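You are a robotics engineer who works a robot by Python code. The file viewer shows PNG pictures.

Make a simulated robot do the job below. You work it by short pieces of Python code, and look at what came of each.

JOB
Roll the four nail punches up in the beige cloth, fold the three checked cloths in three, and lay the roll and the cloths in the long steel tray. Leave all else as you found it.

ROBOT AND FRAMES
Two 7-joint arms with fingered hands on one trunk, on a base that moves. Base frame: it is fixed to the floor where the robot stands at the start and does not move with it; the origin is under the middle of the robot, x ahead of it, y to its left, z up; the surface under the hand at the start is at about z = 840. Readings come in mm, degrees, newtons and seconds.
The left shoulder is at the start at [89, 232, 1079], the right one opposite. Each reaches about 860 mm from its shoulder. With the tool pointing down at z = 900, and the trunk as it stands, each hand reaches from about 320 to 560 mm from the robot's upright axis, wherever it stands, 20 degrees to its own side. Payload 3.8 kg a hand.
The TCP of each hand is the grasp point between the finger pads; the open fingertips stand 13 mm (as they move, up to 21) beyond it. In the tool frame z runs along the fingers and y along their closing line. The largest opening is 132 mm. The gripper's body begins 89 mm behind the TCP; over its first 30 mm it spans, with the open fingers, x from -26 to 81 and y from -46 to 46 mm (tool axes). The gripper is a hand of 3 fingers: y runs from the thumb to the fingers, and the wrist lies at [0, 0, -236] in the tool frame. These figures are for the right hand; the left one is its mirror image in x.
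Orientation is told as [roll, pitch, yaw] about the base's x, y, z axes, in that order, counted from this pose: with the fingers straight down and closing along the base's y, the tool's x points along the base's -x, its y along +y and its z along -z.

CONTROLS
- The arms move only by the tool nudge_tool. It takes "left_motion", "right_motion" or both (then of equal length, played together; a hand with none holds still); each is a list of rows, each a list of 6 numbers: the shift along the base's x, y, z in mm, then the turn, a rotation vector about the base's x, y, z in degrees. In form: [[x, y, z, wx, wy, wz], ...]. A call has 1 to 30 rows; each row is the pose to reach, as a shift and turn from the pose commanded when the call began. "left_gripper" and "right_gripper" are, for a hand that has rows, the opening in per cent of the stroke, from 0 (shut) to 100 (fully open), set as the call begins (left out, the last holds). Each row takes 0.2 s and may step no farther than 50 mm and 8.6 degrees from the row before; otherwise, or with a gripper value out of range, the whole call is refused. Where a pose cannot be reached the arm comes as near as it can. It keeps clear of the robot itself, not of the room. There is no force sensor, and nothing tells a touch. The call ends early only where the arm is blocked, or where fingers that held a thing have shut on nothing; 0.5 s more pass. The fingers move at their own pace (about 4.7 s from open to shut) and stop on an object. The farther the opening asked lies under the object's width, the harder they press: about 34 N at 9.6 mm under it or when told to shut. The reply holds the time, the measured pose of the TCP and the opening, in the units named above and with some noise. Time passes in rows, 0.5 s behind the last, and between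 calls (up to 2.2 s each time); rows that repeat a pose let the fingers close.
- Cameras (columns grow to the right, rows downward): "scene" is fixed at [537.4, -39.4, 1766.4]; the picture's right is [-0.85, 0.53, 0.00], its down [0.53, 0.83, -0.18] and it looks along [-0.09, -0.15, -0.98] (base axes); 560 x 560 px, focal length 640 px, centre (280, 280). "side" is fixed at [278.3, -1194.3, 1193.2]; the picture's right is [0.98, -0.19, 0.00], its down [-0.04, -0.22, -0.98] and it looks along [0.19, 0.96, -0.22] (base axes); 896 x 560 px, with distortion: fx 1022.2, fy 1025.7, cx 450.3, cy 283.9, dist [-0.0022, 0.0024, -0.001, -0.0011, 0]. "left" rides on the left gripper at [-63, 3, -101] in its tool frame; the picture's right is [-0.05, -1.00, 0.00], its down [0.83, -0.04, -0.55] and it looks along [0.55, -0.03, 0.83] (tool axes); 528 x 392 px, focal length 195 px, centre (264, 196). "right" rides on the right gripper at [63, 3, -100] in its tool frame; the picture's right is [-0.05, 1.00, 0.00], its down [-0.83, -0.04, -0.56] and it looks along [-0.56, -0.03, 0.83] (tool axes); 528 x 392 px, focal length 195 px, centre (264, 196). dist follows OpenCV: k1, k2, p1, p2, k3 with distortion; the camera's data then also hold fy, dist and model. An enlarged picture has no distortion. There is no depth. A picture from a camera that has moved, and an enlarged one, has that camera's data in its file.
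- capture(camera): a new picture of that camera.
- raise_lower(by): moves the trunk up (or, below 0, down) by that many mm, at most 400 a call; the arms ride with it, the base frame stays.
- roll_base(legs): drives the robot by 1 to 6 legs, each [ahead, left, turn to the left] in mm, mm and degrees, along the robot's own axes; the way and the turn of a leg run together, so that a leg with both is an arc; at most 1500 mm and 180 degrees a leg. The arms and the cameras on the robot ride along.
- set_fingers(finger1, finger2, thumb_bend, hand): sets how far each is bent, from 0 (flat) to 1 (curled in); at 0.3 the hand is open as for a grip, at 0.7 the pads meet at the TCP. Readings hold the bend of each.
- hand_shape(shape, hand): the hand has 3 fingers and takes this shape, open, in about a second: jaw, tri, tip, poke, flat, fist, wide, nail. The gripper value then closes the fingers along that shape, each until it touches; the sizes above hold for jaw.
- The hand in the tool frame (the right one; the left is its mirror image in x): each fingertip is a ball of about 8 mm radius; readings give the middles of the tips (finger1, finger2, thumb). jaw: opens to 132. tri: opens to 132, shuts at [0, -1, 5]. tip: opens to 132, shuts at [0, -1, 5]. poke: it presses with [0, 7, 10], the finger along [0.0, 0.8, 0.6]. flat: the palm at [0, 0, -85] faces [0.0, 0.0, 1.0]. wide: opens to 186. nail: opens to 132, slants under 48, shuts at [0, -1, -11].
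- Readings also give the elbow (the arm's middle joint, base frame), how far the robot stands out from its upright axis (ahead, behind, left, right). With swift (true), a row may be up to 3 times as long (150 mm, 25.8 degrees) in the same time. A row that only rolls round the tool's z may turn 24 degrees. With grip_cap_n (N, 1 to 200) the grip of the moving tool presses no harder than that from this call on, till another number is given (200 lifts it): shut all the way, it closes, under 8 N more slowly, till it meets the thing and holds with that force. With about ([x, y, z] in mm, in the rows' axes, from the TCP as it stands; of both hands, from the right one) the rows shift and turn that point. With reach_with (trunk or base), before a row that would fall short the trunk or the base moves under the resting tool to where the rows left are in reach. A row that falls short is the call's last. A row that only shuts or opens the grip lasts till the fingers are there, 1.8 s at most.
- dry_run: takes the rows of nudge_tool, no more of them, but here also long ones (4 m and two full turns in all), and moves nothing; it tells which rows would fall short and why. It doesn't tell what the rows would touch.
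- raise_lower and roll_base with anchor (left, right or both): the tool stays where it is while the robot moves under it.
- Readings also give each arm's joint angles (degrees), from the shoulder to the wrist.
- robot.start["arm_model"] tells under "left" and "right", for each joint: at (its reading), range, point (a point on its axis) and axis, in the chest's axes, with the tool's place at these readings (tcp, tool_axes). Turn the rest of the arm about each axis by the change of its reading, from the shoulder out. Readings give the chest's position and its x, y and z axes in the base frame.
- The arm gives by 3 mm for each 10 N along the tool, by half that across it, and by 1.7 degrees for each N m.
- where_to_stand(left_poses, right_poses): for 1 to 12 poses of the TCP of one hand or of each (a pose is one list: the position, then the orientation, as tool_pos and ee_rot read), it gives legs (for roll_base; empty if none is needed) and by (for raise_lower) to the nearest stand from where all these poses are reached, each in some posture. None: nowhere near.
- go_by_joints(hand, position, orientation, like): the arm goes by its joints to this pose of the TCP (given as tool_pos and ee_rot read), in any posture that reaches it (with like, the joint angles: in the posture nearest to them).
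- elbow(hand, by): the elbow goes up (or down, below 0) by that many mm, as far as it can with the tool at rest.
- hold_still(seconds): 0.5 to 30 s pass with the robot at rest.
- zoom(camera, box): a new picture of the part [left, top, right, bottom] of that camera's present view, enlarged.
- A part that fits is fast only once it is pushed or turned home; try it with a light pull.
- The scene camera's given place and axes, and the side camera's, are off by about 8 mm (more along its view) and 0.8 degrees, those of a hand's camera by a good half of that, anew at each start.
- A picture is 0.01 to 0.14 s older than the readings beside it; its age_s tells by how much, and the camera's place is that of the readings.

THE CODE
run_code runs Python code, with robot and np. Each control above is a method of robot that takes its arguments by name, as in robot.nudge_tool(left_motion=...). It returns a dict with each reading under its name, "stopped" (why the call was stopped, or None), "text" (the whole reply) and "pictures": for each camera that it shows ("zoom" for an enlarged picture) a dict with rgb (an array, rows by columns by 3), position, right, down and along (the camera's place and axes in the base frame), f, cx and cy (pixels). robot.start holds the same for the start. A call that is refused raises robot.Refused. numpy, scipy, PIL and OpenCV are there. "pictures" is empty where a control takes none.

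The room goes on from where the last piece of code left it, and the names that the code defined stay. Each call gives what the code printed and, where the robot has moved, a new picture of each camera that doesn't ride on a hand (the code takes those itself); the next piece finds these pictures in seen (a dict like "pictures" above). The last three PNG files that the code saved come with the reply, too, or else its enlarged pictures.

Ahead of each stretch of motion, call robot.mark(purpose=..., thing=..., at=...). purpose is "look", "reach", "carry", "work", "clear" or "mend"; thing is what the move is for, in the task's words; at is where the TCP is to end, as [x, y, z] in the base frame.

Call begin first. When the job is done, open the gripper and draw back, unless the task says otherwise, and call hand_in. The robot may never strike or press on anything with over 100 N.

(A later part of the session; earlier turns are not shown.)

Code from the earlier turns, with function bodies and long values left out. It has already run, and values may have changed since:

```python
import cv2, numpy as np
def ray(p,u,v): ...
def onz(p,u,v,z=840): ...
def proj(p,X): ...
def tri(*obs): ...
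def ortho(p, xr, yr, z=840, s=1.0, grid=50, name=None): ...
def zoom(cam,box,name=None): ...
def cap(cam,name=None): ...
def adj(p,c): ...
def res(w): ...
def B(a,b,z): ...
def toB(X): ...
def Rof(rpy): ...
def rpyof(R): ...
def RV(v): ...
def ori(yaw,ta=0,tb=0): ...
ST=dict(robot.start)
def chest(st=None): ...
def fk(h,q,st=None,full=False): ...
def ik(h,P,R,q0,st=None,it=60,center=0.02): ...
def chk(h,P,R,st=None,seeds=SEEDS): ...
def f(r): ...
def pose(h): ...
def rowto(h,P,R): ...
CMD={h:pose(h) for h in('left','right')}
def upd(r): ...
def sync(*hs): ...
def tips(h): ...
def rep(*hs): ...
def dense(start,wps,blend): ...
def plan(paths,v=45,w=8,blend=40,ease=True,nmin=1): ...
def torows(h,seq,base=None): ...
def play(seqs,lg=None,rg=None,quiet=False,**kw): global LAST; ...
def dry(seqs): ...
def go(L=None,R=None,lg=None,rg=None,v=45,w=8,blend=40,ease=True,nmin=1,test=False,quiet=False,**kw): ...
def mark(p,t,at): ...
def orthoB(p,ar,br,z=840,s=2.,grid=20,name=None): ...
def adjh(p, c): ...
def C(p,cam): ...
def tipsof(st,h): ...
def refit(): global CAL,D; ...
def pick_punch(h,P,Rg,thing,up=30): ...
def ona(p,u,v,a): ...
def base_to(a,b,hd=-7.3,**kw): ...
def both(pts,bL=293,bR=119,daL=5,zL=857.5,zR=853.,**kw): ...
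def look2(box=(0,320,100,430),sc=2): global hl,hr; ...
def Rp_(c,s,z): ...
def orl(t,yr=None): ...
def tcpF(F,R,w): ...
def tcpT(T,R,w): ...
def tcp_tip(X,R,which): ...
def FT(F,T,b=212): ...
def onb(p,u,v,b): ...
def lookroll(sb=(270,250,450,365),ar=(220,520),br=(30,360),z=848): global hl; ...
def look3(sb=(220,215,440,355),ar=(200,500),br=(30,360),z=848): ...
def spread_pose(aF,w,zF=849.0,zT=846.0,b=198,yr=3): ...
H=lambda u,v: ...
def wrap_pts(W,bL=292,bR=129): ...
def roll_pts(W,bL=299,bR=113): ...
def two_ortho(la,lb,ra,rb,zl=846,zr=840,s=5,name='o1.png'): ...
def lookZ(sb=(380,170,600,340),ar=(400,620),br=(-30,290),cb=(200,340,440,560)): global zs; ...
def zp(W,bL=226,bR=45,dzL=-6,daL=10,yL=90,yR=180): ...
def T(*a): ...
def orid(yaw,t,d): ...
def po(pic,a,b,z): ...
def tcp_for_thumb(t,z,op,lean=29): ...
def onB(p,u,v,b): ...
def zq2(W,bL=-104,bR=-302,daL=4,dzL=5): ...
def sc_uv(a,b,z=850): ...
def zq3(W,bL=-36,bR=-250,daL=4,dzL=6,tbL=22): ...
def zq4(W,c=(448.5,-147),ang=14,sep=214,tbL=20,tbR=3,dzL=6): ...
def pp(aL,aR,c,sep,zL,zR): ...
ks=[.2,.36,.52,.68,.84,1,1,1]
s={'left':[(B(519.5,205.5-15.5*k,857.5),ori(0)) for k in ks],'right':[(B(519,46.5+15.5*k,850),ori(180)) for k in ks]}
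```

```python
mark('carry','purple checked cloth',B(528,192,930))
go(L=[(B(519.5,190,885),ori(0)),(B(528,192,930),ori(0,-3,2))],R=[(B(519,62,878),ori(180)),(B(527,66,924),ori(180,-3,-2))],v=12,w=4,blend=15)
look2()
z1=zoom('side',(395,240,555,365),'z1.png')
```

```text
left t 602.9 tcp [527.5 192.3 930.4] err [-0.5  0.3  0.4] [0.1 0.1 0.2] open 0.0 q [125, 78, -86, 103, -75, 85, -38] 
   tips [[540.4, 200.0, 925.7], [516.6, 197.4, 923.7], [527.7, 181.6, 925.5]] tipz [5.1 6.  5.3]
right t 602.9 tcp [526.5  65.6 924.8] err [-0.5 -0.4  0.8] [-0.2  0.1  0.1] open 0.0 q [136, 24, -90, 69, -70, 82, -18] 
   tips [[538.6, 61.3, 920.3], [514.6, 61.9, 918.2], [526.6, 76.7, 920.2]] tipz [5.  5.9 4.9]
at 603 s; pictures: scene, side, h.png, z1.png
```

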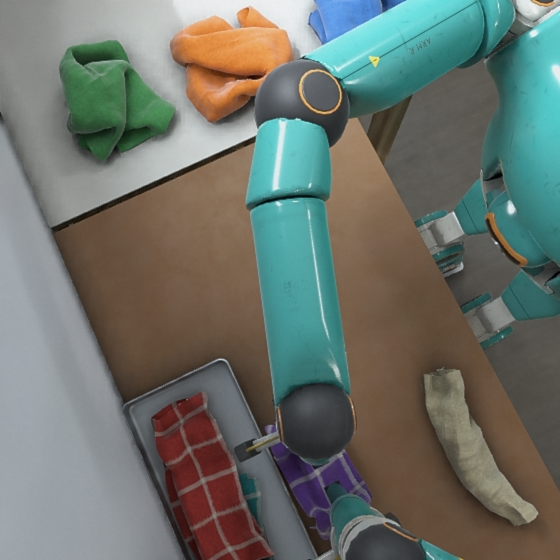

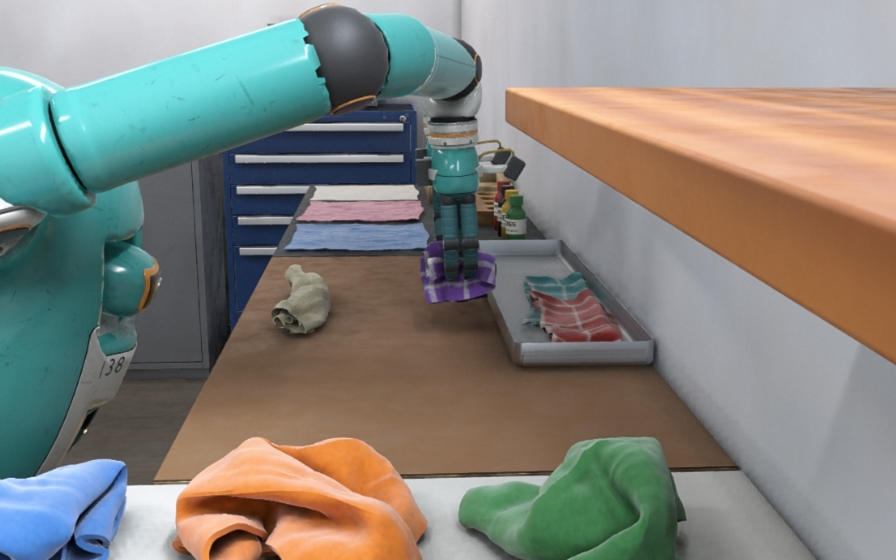

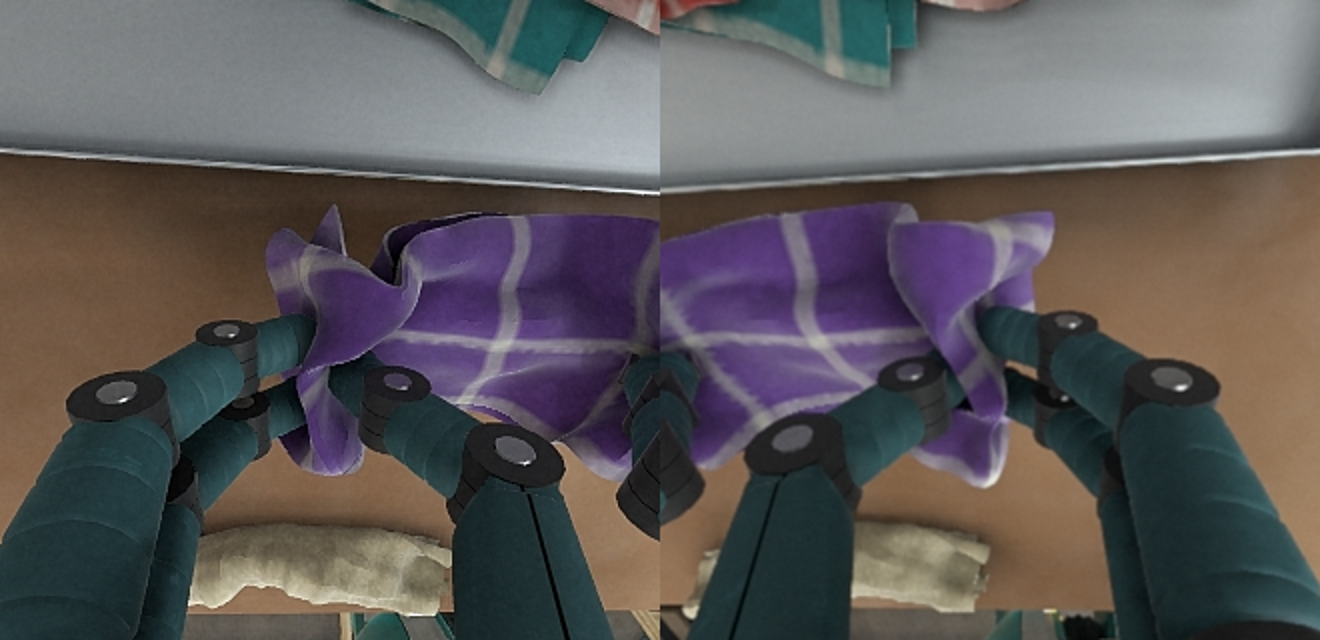

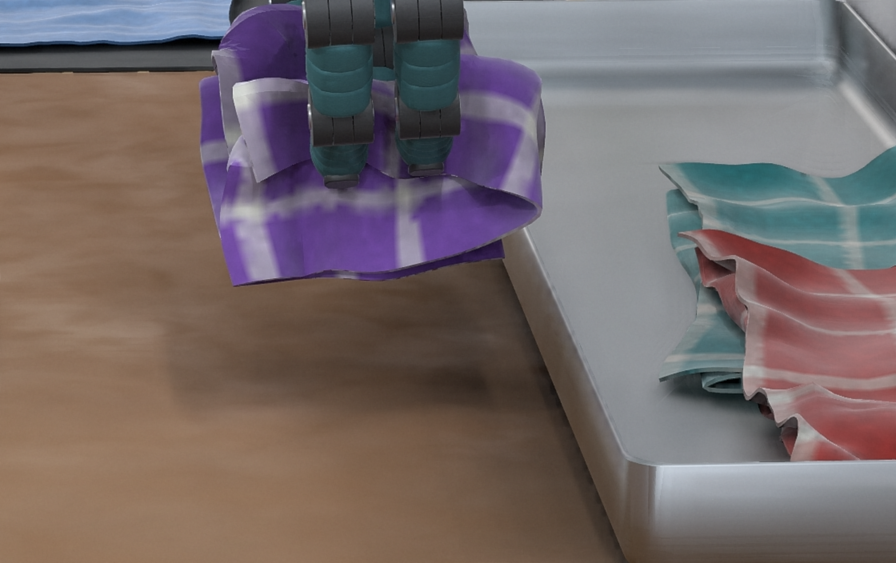

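```python
def nearpose(h,tip,R,op):
    """TCP pose that puts the near outer fingertip centre at bench point tip"""
    t=np.array([12 if h=='left' else -12, 8+op/2, 5.3])
    return (B(*tip)-R@t,R)
OL=ori(0,-21,13);OR=ori(180,-21,-11)
for nm,h,tip,R,op in [('A','left',(628,210,856.5),OL,0),('B','left',(628,210,856.5),OL,41),('D','left',(628,290,856.5),OL,41),('C','right',(625,110,852),OR,0),('D','right',(625,110,852),OR,41)]:
    p,_=nearpose(h,tip,R,op);print(nm,h,toB(p))
go(L=[(B(638,232,915),OL),(B(636,203,866),OL),(B(636,262,870),OL)],R=[(B(635,108,920),OR),(B(635,88,911),OR),(B(633,136,864),OR)],test=True)
print(ST['robot x, y, heading'])
```

```text
A left [637.  203.9 867.3]
B left [636.2 183.9 871.8]
D left [636.2 263.9 871.8]
C right [634.  116.4 862.6]
D right [633.3 136.6 866.4]
7 rows every row is in reach
[-3.6, -40.8, -7.2]
at 603 s; pictures: scene, side
```

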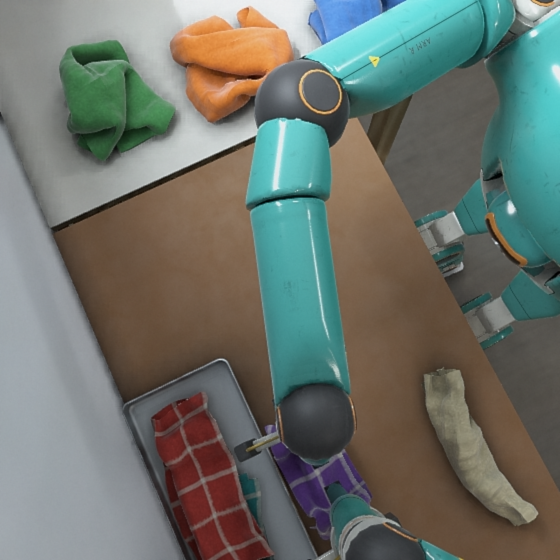

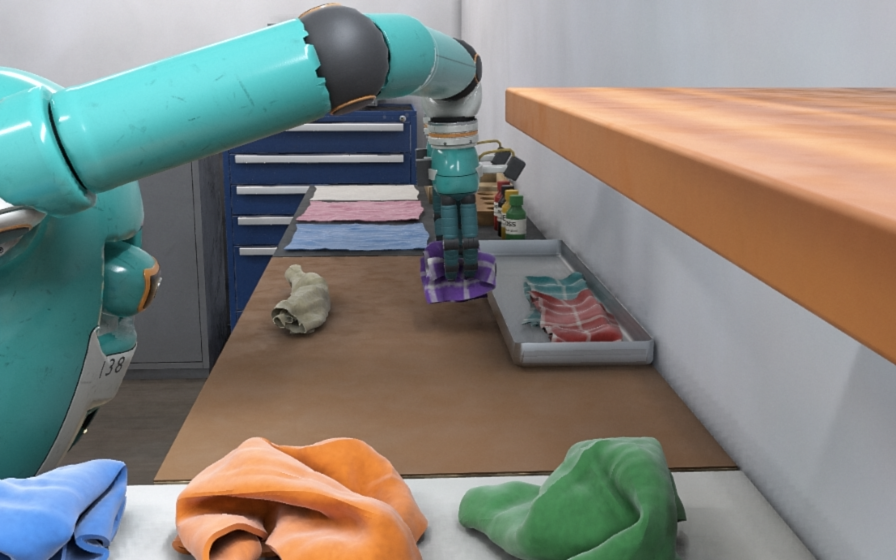

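```python
mark('carry','purple checked cloth',B(638,234,918))
go(L=[(B(600,222,936),ori(0,-14,9)),(B(638,234,918),OL)],R=[(B(597,94,932),ori(180,-14,-8)),(B(635,105,920),OR)],v=25,w=5,blend=25)
look2()
z1=zoom('side',(470,230,670,375),'z1.png')
```

```text
left t 604.8 tcp [637.2 234.3 918.8] err [-0.8  0.3  0.8] [ 0.  -0.1 -0.1] open 0.0 q [116, 81, -84, 92, -79, 62, -54] 
   tips [[651.1, 240.4, 916.9], [629.0, 237.7, 908.2], [638.5, 222.9, 916.3]] tipz [5.3 6.  5.3]
right t 604.8 tcp [634.7 105.2 920.9] err [-0.3  0.2  0.9] [-0.  -0.1 -0.2] open 0.0 q [134, 20, -92, 58, -84, 66, -22] 
   tips [[647.8, 101.4, 921.3], [625.4, 102.9, 910.4], [636.8, 115.9, 917.7]] tipz [3.6 5.9 5.7]
at 605 s; pictures: scene, side, h.png, z1.png
```

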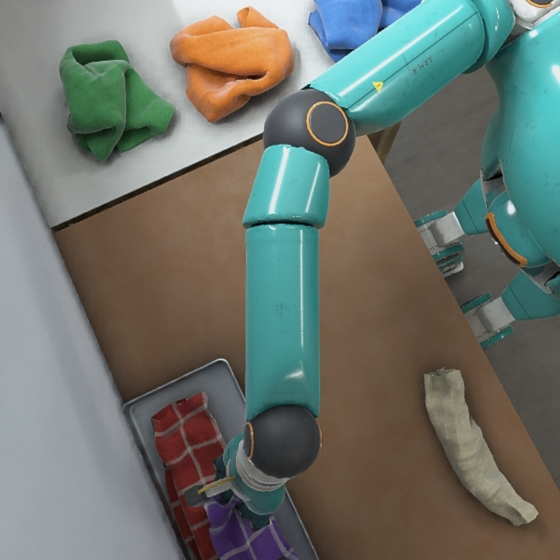

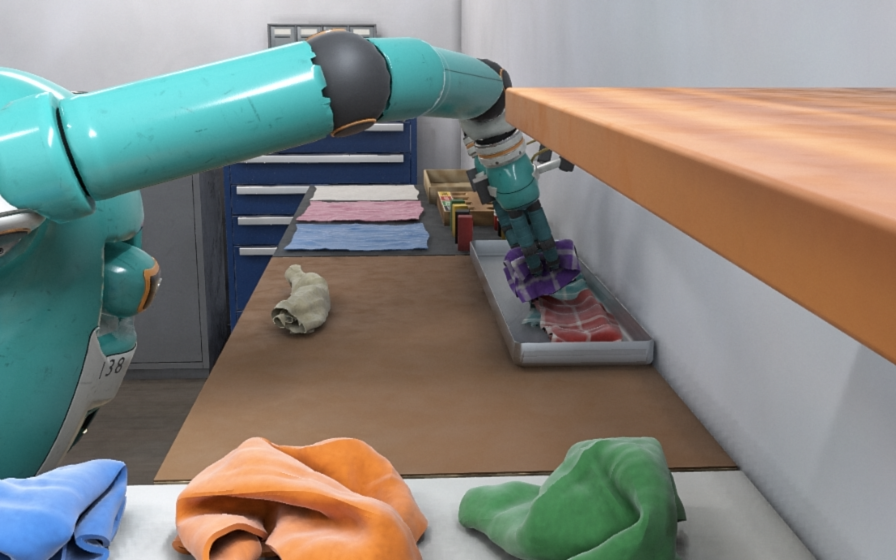

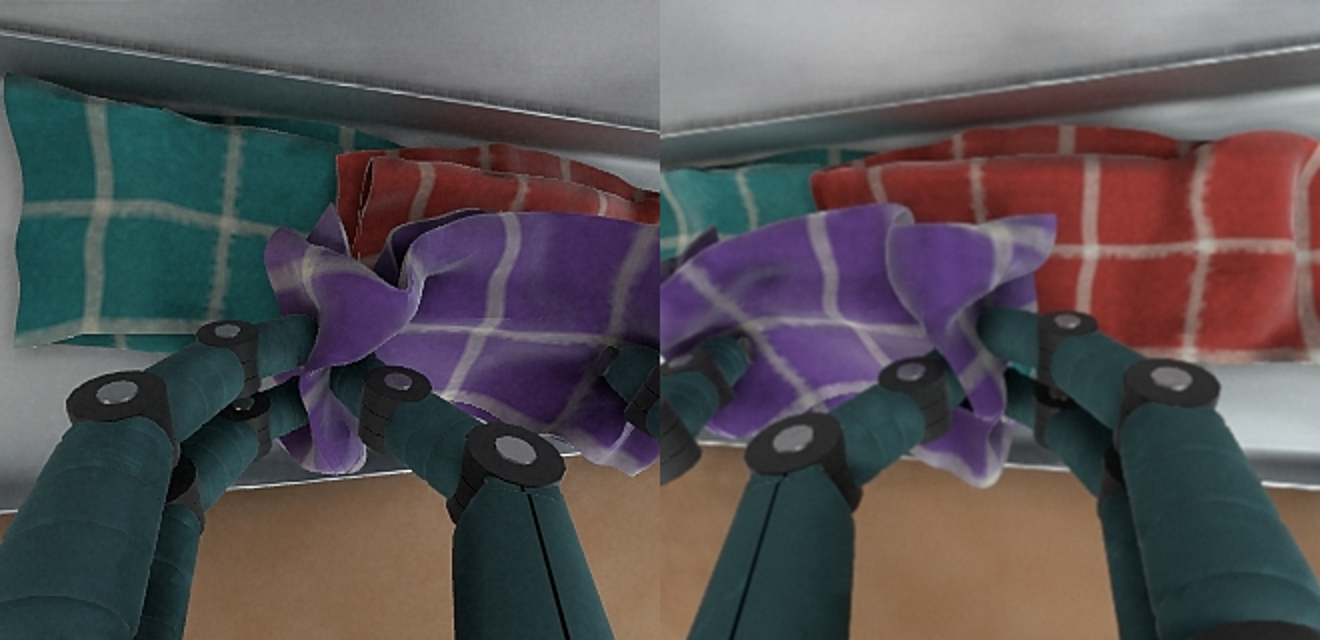

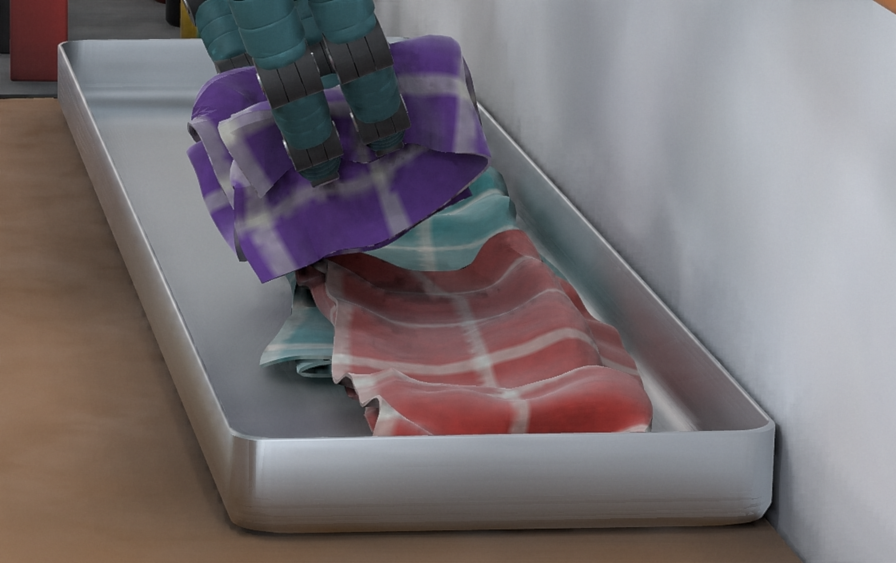

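```python
pA=nearpose('left',(624,218,857),OL,0);print(toB(pA[0]))
mark('carry','purple checked cloth',pA[0])
go(L=[(B(635,238,898),OL),(B(633.5,222,878),OL),pA],R=[(B(633,110,917),OR),(B(631,98,913),OR),(B(630,92,910),OR)],v=11,w=5,blend=12)
look2()
z1=zoom('side',(470,230,670,375),'z1.png')
```

```text
[633.  211.9 867.8]
left t 606.8 tcp [632.9 211.2 870.9] err [-0.1 -0.6  3.1] [ 0.  -0.3 -0.1] open 0.0 q [114, 79, -88, 95, -84, 56, -48] 
   tips [[646.8, 217.4, 869.1], [623.9, 214.5, 859.9], [634.2, 199.8, 868.4]] tipz [5.3 6.  5.3]
right t 606.8 tcp [630.   91.8 911.1] err [ 0.  -0.2  1.1] [-0.  -0.2 -0.2] open 0.0 q [134, 23, -94, 63, -84, 64, -19] 
   tips [[643.1, 88.0, 911.5], [620.8, 89.5, 900.6], [632.2, 102.5, 907.9]] tipz [3.6 5.9 5.7]
at 607 s; pictures: scene, side, h.png, z1.png
```

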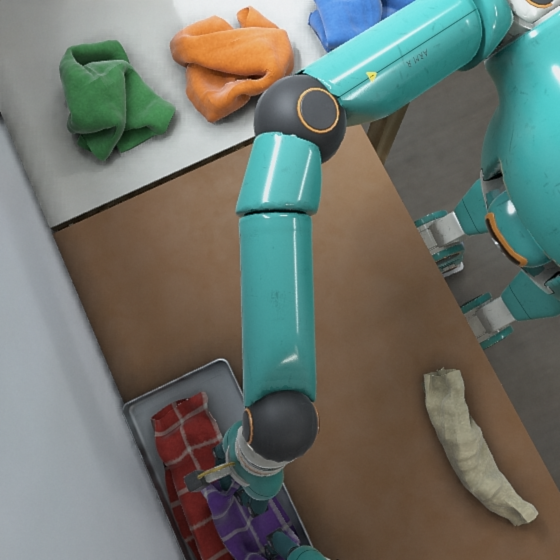

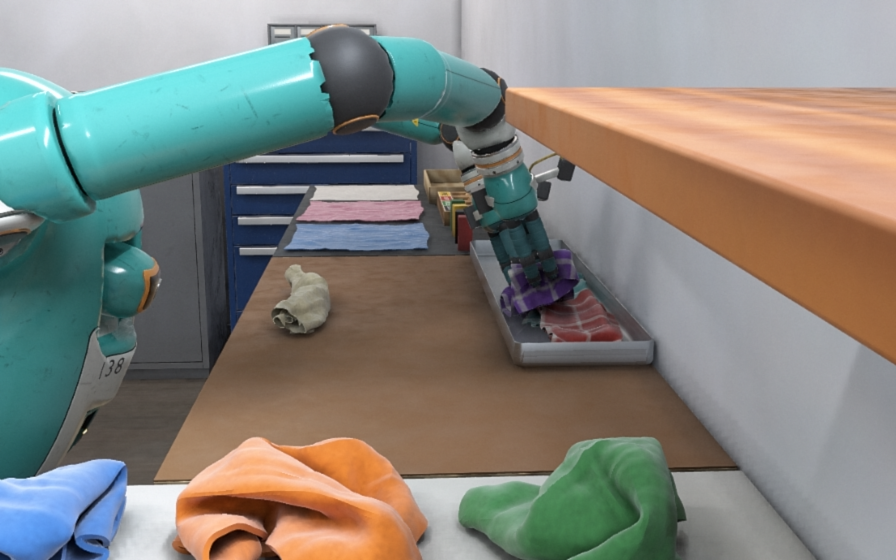

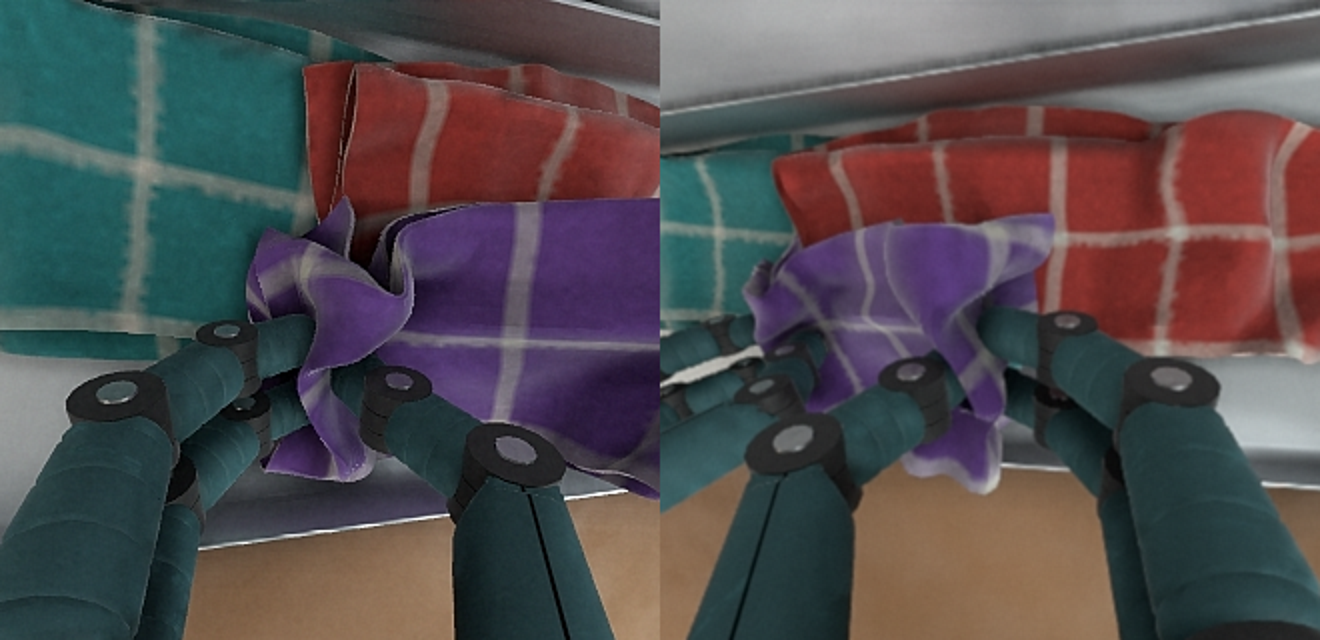

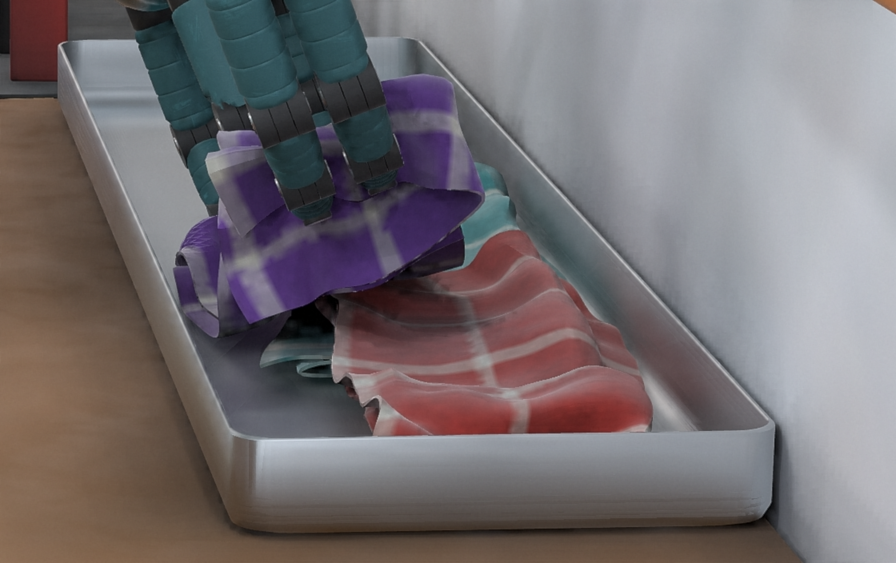

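```python
pB=nearpose('left',(624,215.5,857),OL,41)
p0=CMD['left'][0].copy();r0=CMD['right'][0].copy();r1=B(630,57,907)
ks=[.12,.26,.4,.54,.68,.82,.94,1,1,1]
kr=[0,.05,.17,.32,.47,.62,.77,.9,1,1]
s={'left':[(p0+(pB[0]-p0)*k,OL) for k in ks],'right':[(r0+(r1-r0)*k,OR) for k in kr]}
print(dry(s))
mark('work','purple checked cloth',r1)
play(s,lg=41)
look2()
z1=zoom('side',(470,230,670,375),'z1.png')
```

```text
every row is in reach
left t 609.2 tcp [631.3 189.  874. ] err [-0.9 -0.3  1.7] [ 0.1 -0.1 -0.1] open 39.4 q [115, 77, -87, 96, -85, 57, -45] 
   tips [[645.4, 215.0, 867.3], [623.2, 212.4, 860.1], [632.1, 159.5, 876.0]] tipz [5.4 4.6 4.9]
right t 609.2 tcp [629.8  56.6 907.9] err [-0.2 -0.4  0.9] [-0.  -0.2 -0.2] open 0.0 q [133, 30, -94, 71, -85, 62, -18] 
   tips [[642.9, 52.8, 908.3], [620.6, 54.3, 897.4], [631.9, 67.2, 904.7]] tipz [3.6 5.9 5.7]
at 609 s; pictures: scene, side, h.png, z1.png
```

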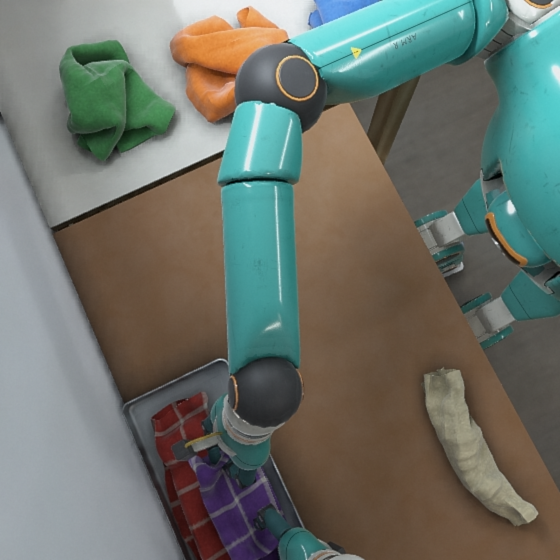

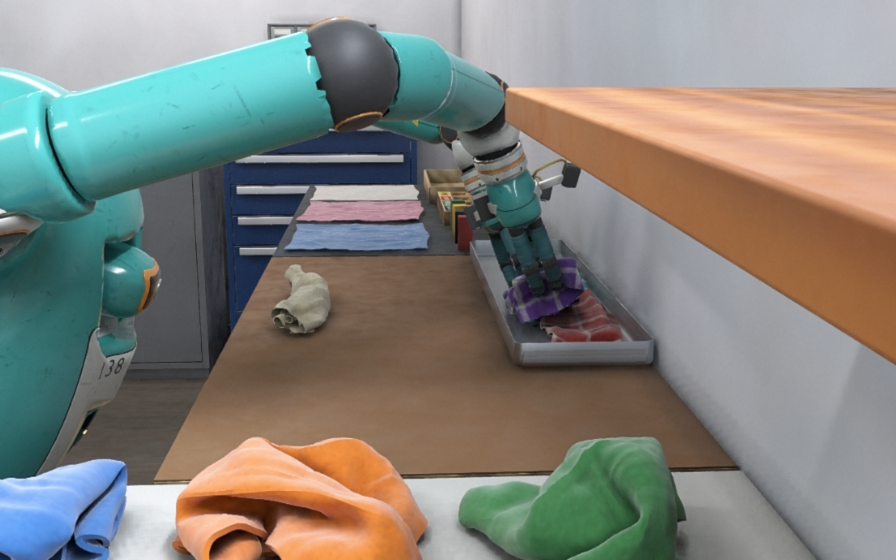

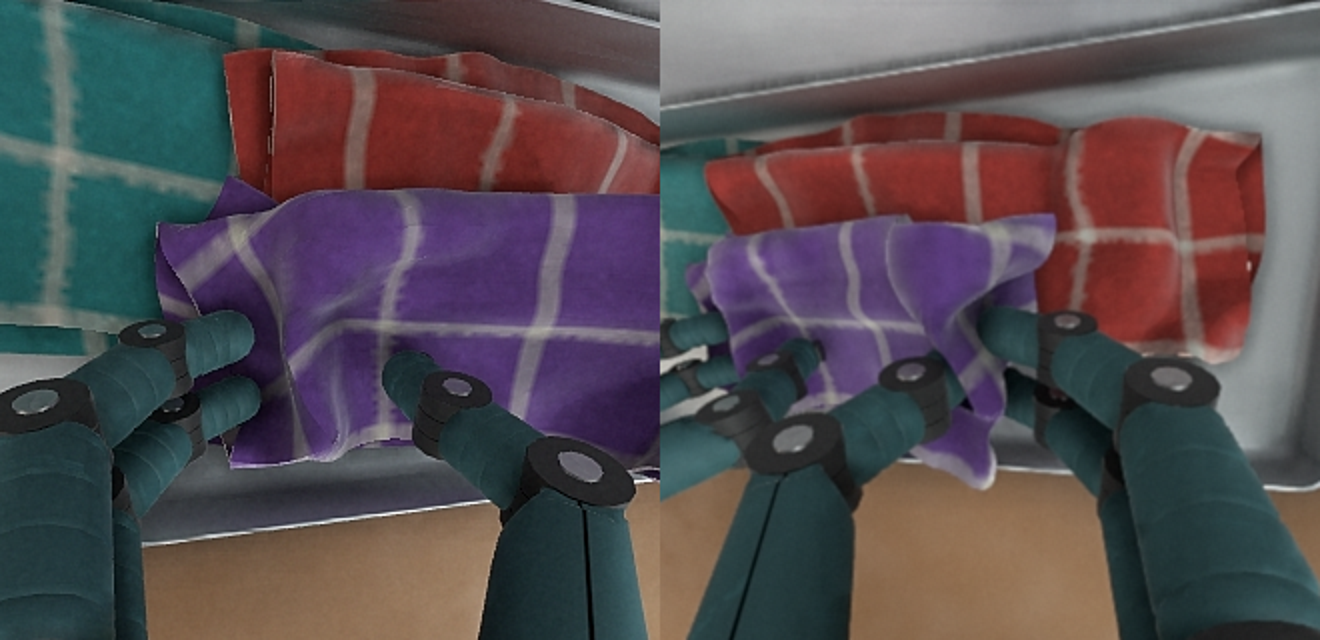

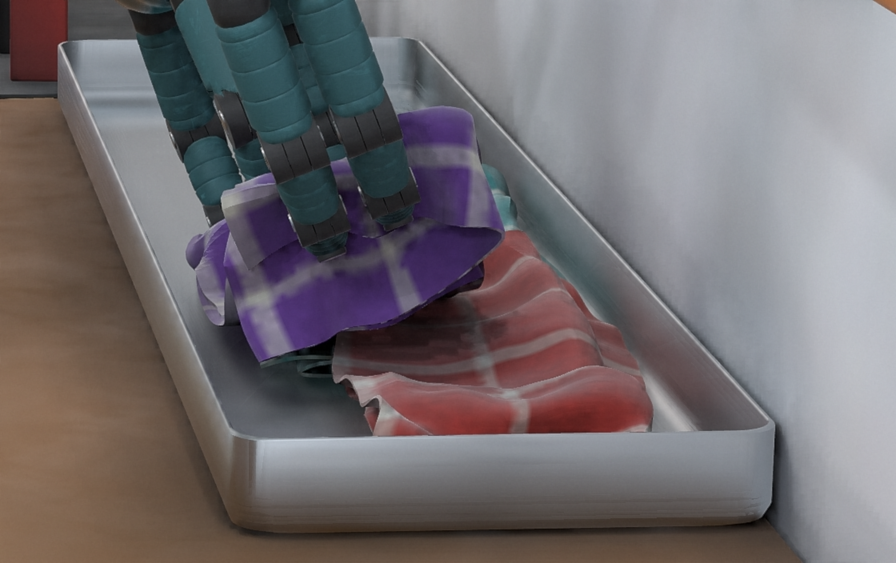

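```python
pC=B(631.5,87,860.3)
l0=toB(CMD['left'][0]);r0=toB(CMD['right'][0])
Rw=np.array([[630,57.5,903],[630.5,60,896],[631,65,889],[631,71,882],[631.5,77,875],[631.5,82,869],[631.5,85.5,864],[631.5,87,860.3]])
Lw=[]
for r in Rw:
    dz=r[2]-10.5-852.5;sep=np.sqrt(168**2-dz**2)
    Lw.append([l0[0],max(l0[1],r[1]-2.3+sep-23.4),l0[2]-1.2])
print(np.round(Lw,1))
s={'left':[(B(*p),OL) for p in Lw],'right':[(B(*p),OR) for p in Rw]}
print(dry(s))
mark('carry','purple checked cloth',pC)
play(s)
look2()
z1=zoom('side',(470,230,670,375),'z1.png')
```

```text
[[632.2 195.  871.1]
 [632.2 199.  871.1]
 [632.2 205.3 871.1]
 [632.2 212.2 871.1]
 [632.2 218.9 871.1]
 [632.2 224.2 871.1]
 [632.2 227.8 871.1]
 [632.2 229.3 871.1]]
every row is in reach
left t 611.1 tcp [631.7 228.  874. ] err [-0.4 -1.3  2.9] [ 0.1 -0.2 -0.2] open 40.4 q [113, 81, -86, 94, -83, 56, -51] 
   tips [[645.9, 254.0, 867.4], [622.9, 254.5, 858.5], [632.5, 198.5, 876.0]] tipz [5.4 5.1 4.9]
right t 611.1 tcp [631.6  86.9 862.6] err [ 0.1 -0.1  2.3] [ 0.1 -0.2 -0.1] open 0.0 q [130, 23, -96, 65, -88, 60, -17] 
   tips [[644.7, 83.0, 863.0], [622.4, 84.6, 852.0], [633.7, 97.5, 859.4]] tipz [3.6 5.9 5.7]
at 611 s; pictures: scene, side, h.png, z1.png
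```

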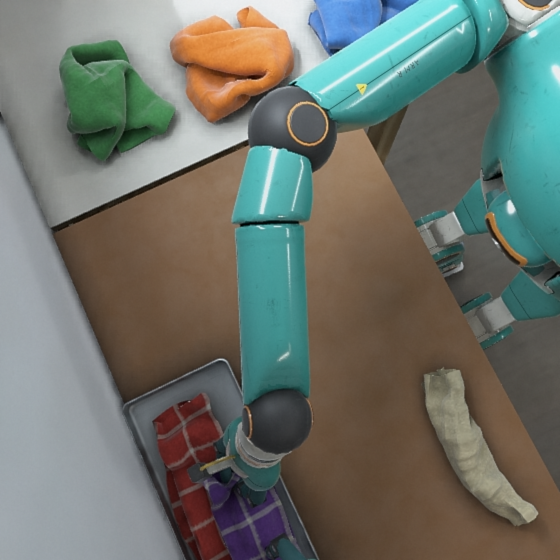

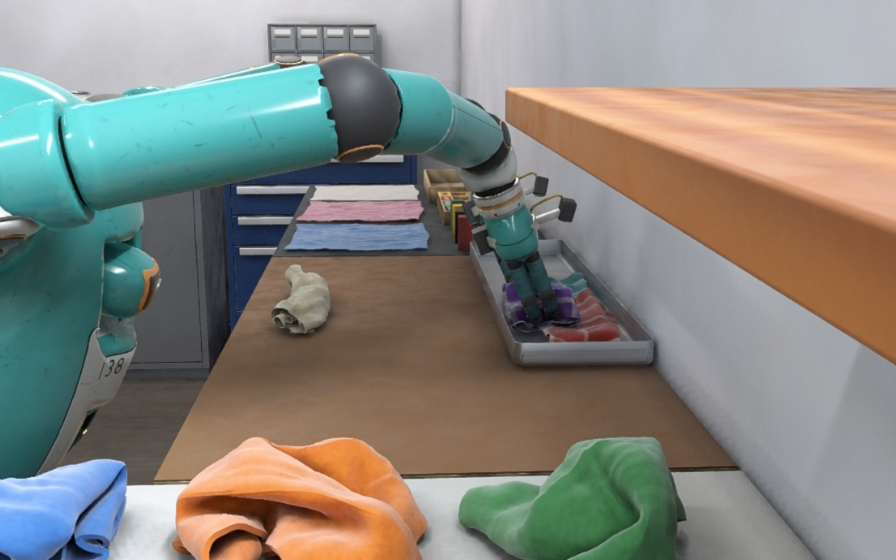

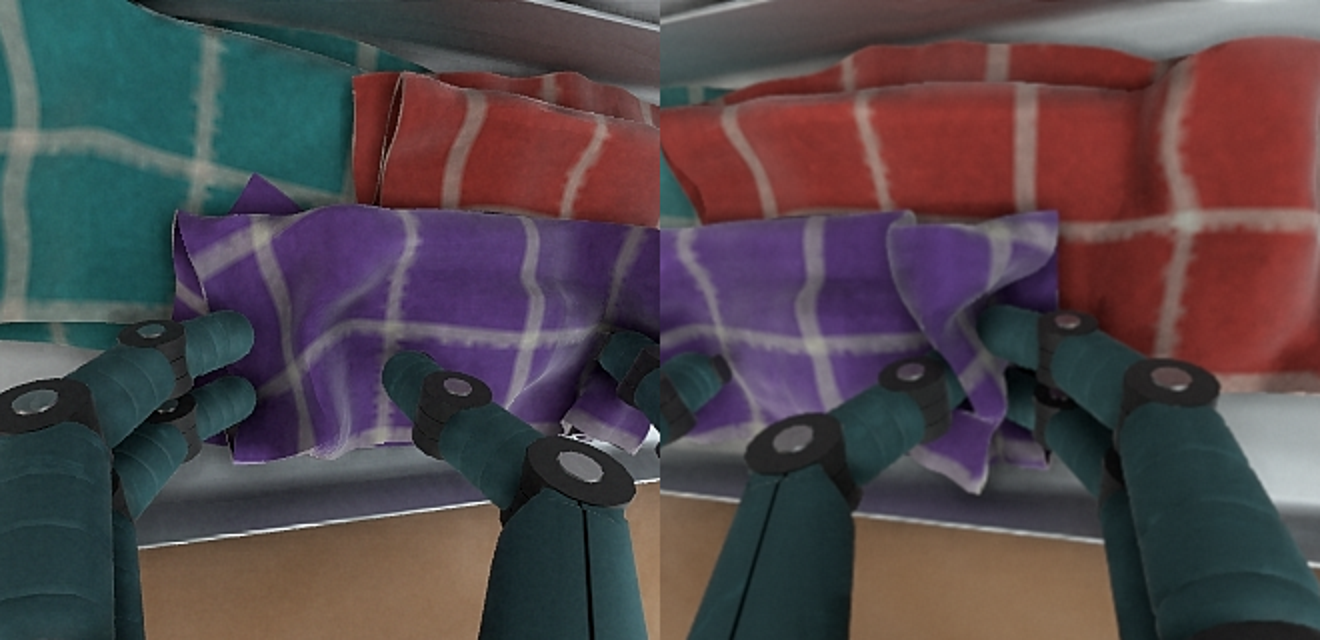

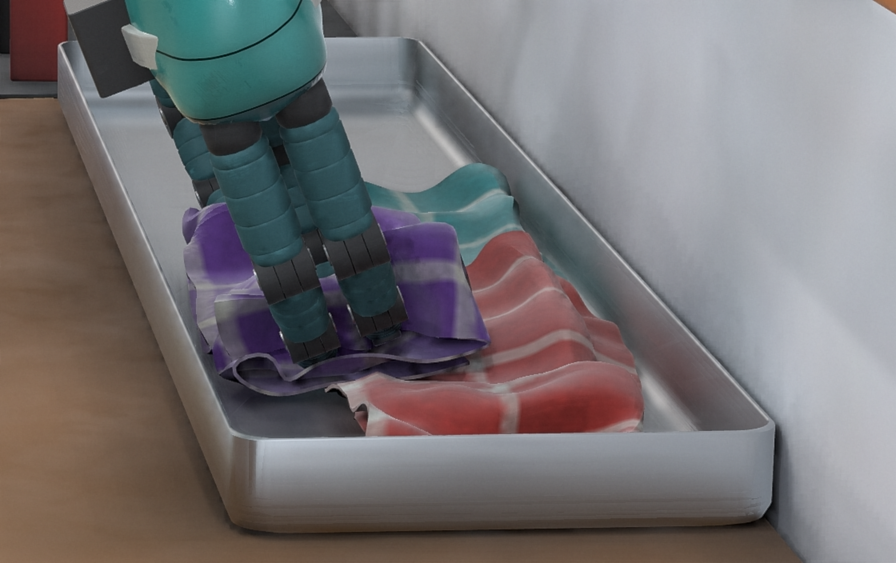

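```python
pD=nearpose('right',(622.4,83.5,849.2),OR,41);print(toB(pD[0]))
p0=CMD['right'][0].copy();l0=CMD['left'][0].copy();l1=l0+B(0,43,0)
ks=[.12,.26,.4,.54,.68,.82,.94,1,1,1,1]
kl=[0,.04,.14,.27,.40,.53,.66,.79,.9,.97,1]
s={'right':[(p0+(pD[0]-p0)*k,OR) for k in ks],'left':[(l0+(l1-l0)*k,OL) for k in kl]}
print(dry(s))
mark('work','purple checked cloth',l1)
play(s,rg=41)
look2()
z1=zoom('side',(470,230,670,375),'z1.png')
```

```text
[630.7 110.1 863.6]
every row is in reach
right t 613.7 tcp [630.1 110.  865. ] err [-0.6 -0.1  1.4] [-0.  -0.2 -0.2] open 40.7 q [130, 18, -95, 60, -87, 61, -18] 
   tips [[643.9, 82.1, 859.1], [622.0, 83.9, 851.2], [631.1, 141.1, 867.4]] tipz [5.2 4.9 3.9]
left t 613.7 tcp [631.8 271.  874.1] err [-0.4 -1.3  3. ] [ 0.1 -0.2 -0.2] open 40.3 q [110, 84, -85, 92, -79, 57, -59] 
   tips [[645.9, 296.9, 867.5], [623.4, 296.2, 859.4], [632.5, 241.4, 876.1]] tipz [5.4 4.8 4.9]
at 614 s; pictures: scene, side, h.png, z1.png
```

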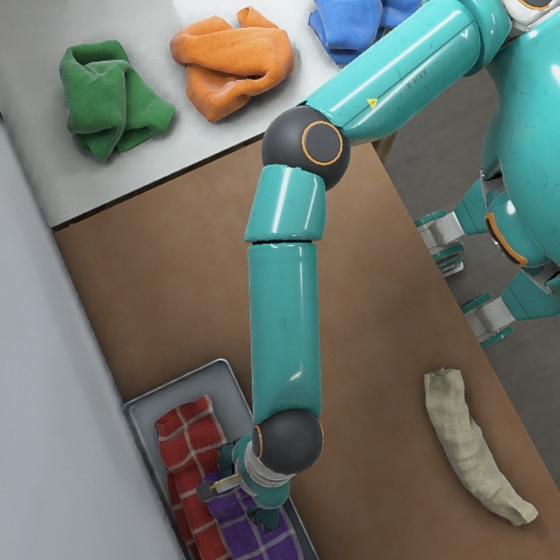

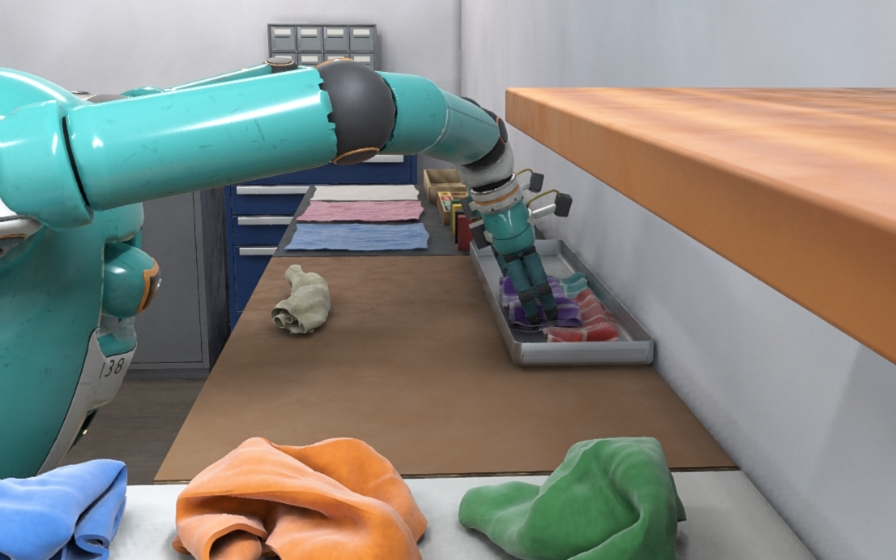

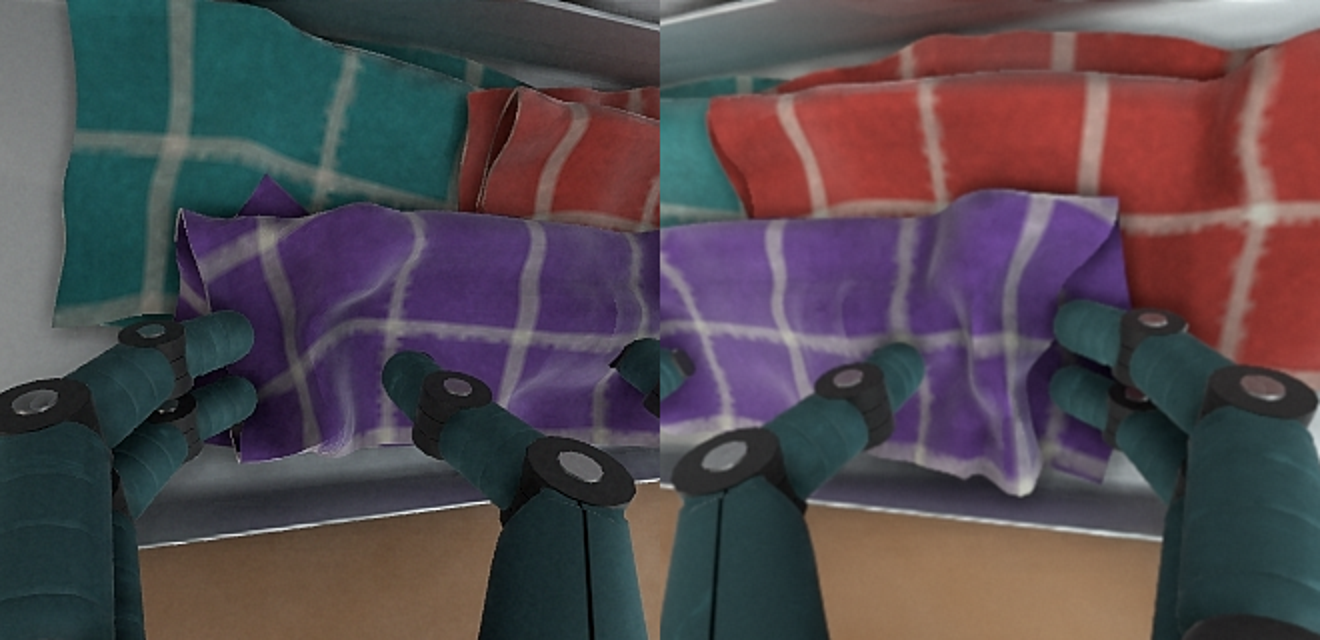

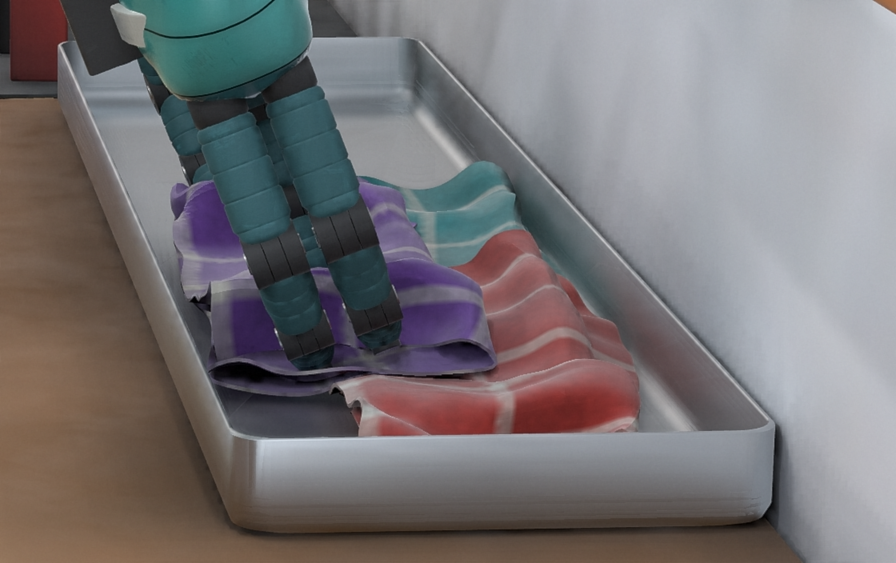

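```python
mark('clear','purple checked cloth',B(612,278,945))
go(L=[(B(632,272,900),OL),(B(612,278,945),ori(8,-18,10))],R=[(B(630.5,110,892),OR),(B(610,100,940),ori(172,-18,-9))],v=25,blend=20)
look2(box=(0,330,20,508),sc=1.4)
z1=zoom('side',(470,230,670,375),'z1.png')
two_ortho((570,760),(150,400),(570,760),(-70,180),zl=856,zr=849,s=2.8)
```

```text
left t 615.4 tcp [611.6 278.4 945.5] err [-0.4  0.4  0.5] [ 0.1 -0.2 -0.1] open 40.7 q [120, 86, -84, 92, -77, 70, -50] 
   tips [[621.6, 306.0, 938.0], [598.9, 303.9, 930.9], [616.4, 249.2, 947.2]] tipz [5.4 5.4 4.9]
right t 615.4 tcp [610.4  99.9 941.4] err [ 0.4 -0.1  1.4] [-0.1 -0.1  0.1] open 41.1 q [136, 21, -91, 61, -80, 71, -13] 
   tips [[620.0, 70.6, 934.2], [598.0, 75.3, 928.1], [615.4, 130.6, 943.9]] tipz [5.2 4.9 3.9]
at 615 s; pictures: scene, side, h.png, z1.png, o1.png
```

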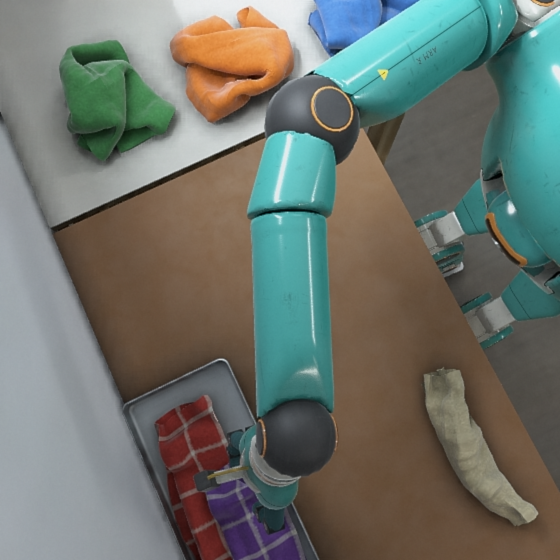

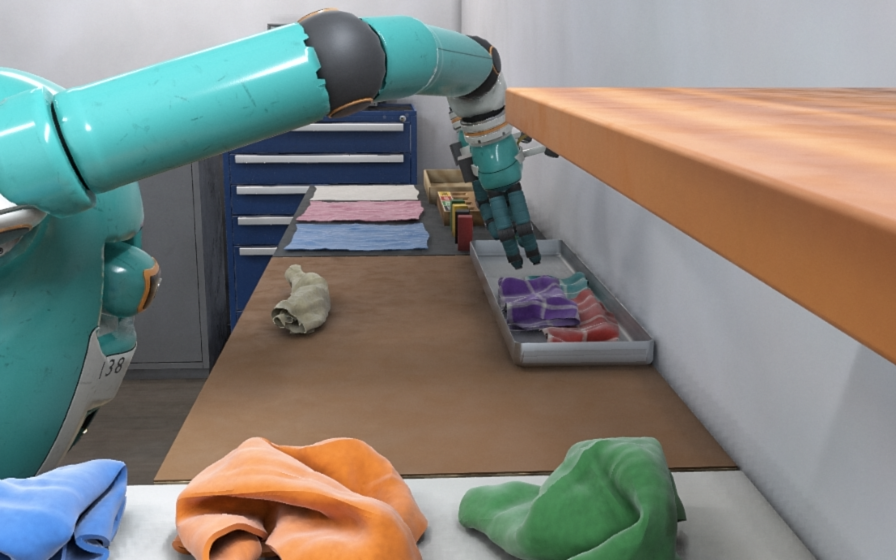

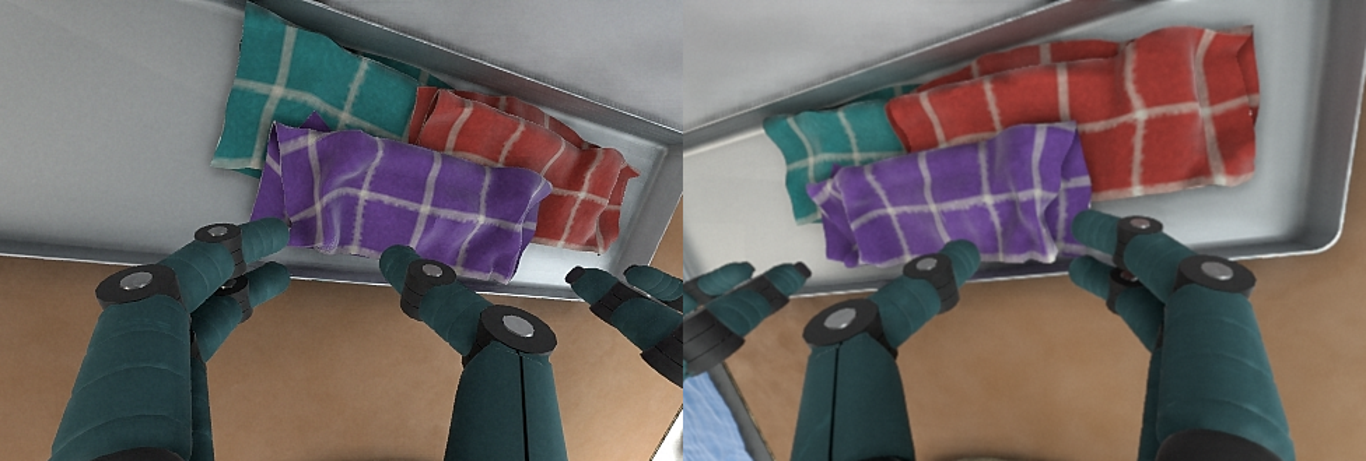

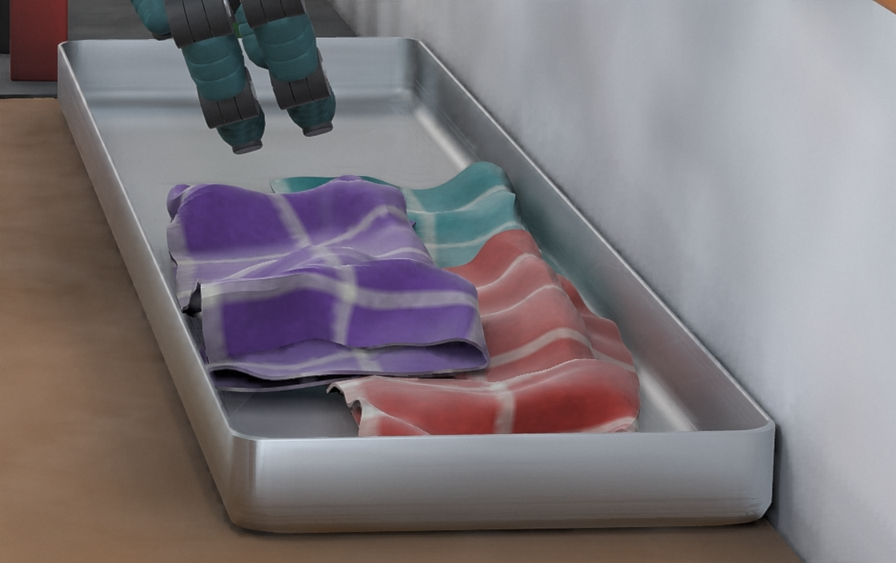

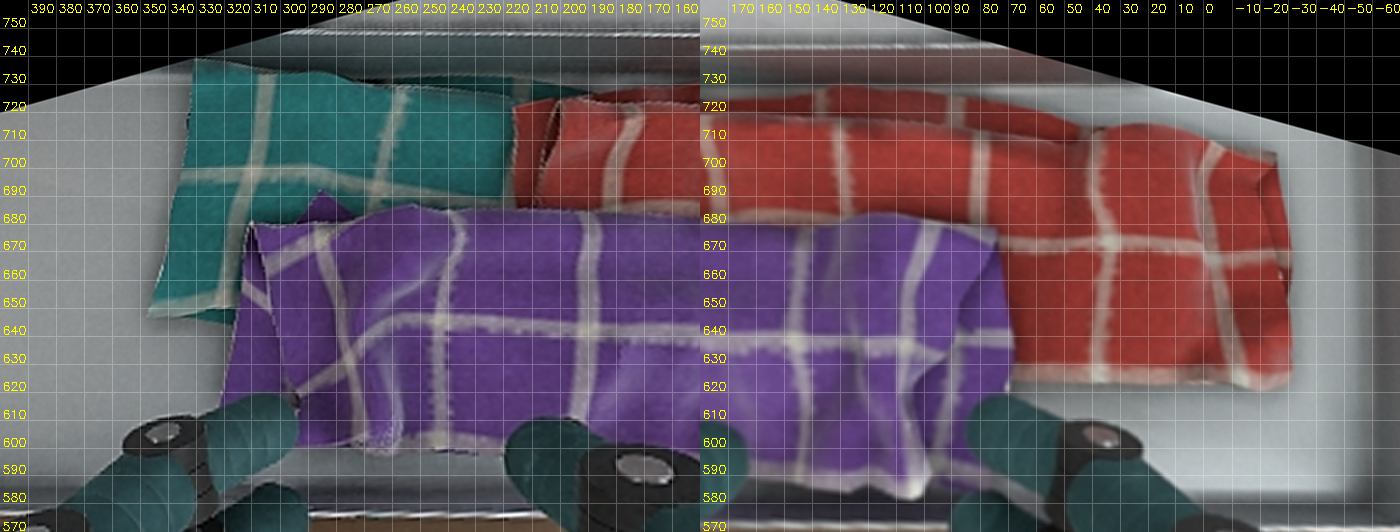

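```python
zs=zoom('scene',(360,340,560,540))
orthoB(C(zs,'scene'),(260,400),(60,350),z=862,s=4,grid=10,name='o1.png')
z1=zoom('side',(245,250,365,345),'z1.png')
bx,by,bh=ST['robot x, y, heading'];b0=toB([bx,by,0]);print(b0, {k:ST[k] for k in ST if 'stand' in k or 'out' in k})
def reltest(base,Lw,Rw):
    d=B(b0[0]-base[0],b0[1]-base[1],0)
    s=plan({'left':[(p+d,R) for p,R in Lw],'right':[(p+d,R) for p,R in Rw]},45,8,30,True,1)
    return dry(s)
pickL=[(B(330,301,930),ori(93)),(B(308,301,860),ori(93)),(B(330,301,950),ori(93))]
pickR=[(B(335,111,925),ori(92)),(B(320,111,854),ori(92)),(B(335,111,945),ori(92))]
plL=[(B(697,518,935),ori(93,-22)),(B(648,518,866),ori(93,-22))]
plR=[(B(697,333,930),ori(92,-22)),(B(648,333,862),ori(92,-22))]
for base in [(-20,330),(0,330),(0,280),(-40,350)]:
    print(base,reltest(base,pickL+plL,pickR+plR))
```

```text
[  1.6 -40.8   0. ] {'stands out': [660.0, 280.0, 560.0, 300.0], "left joints allow a turn about the tool's z of": [120.0, -220.0], "right joints allow a turn about the tool's z of": [190.0, -160.0]}
(-20, 330) every row is in reach
(0, 330) every row is in reach
(0, 280) every row is in reach
(-40, 350) every row is in reach
at 615 s; pictures: scene, side, o1.png, z1.png
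```

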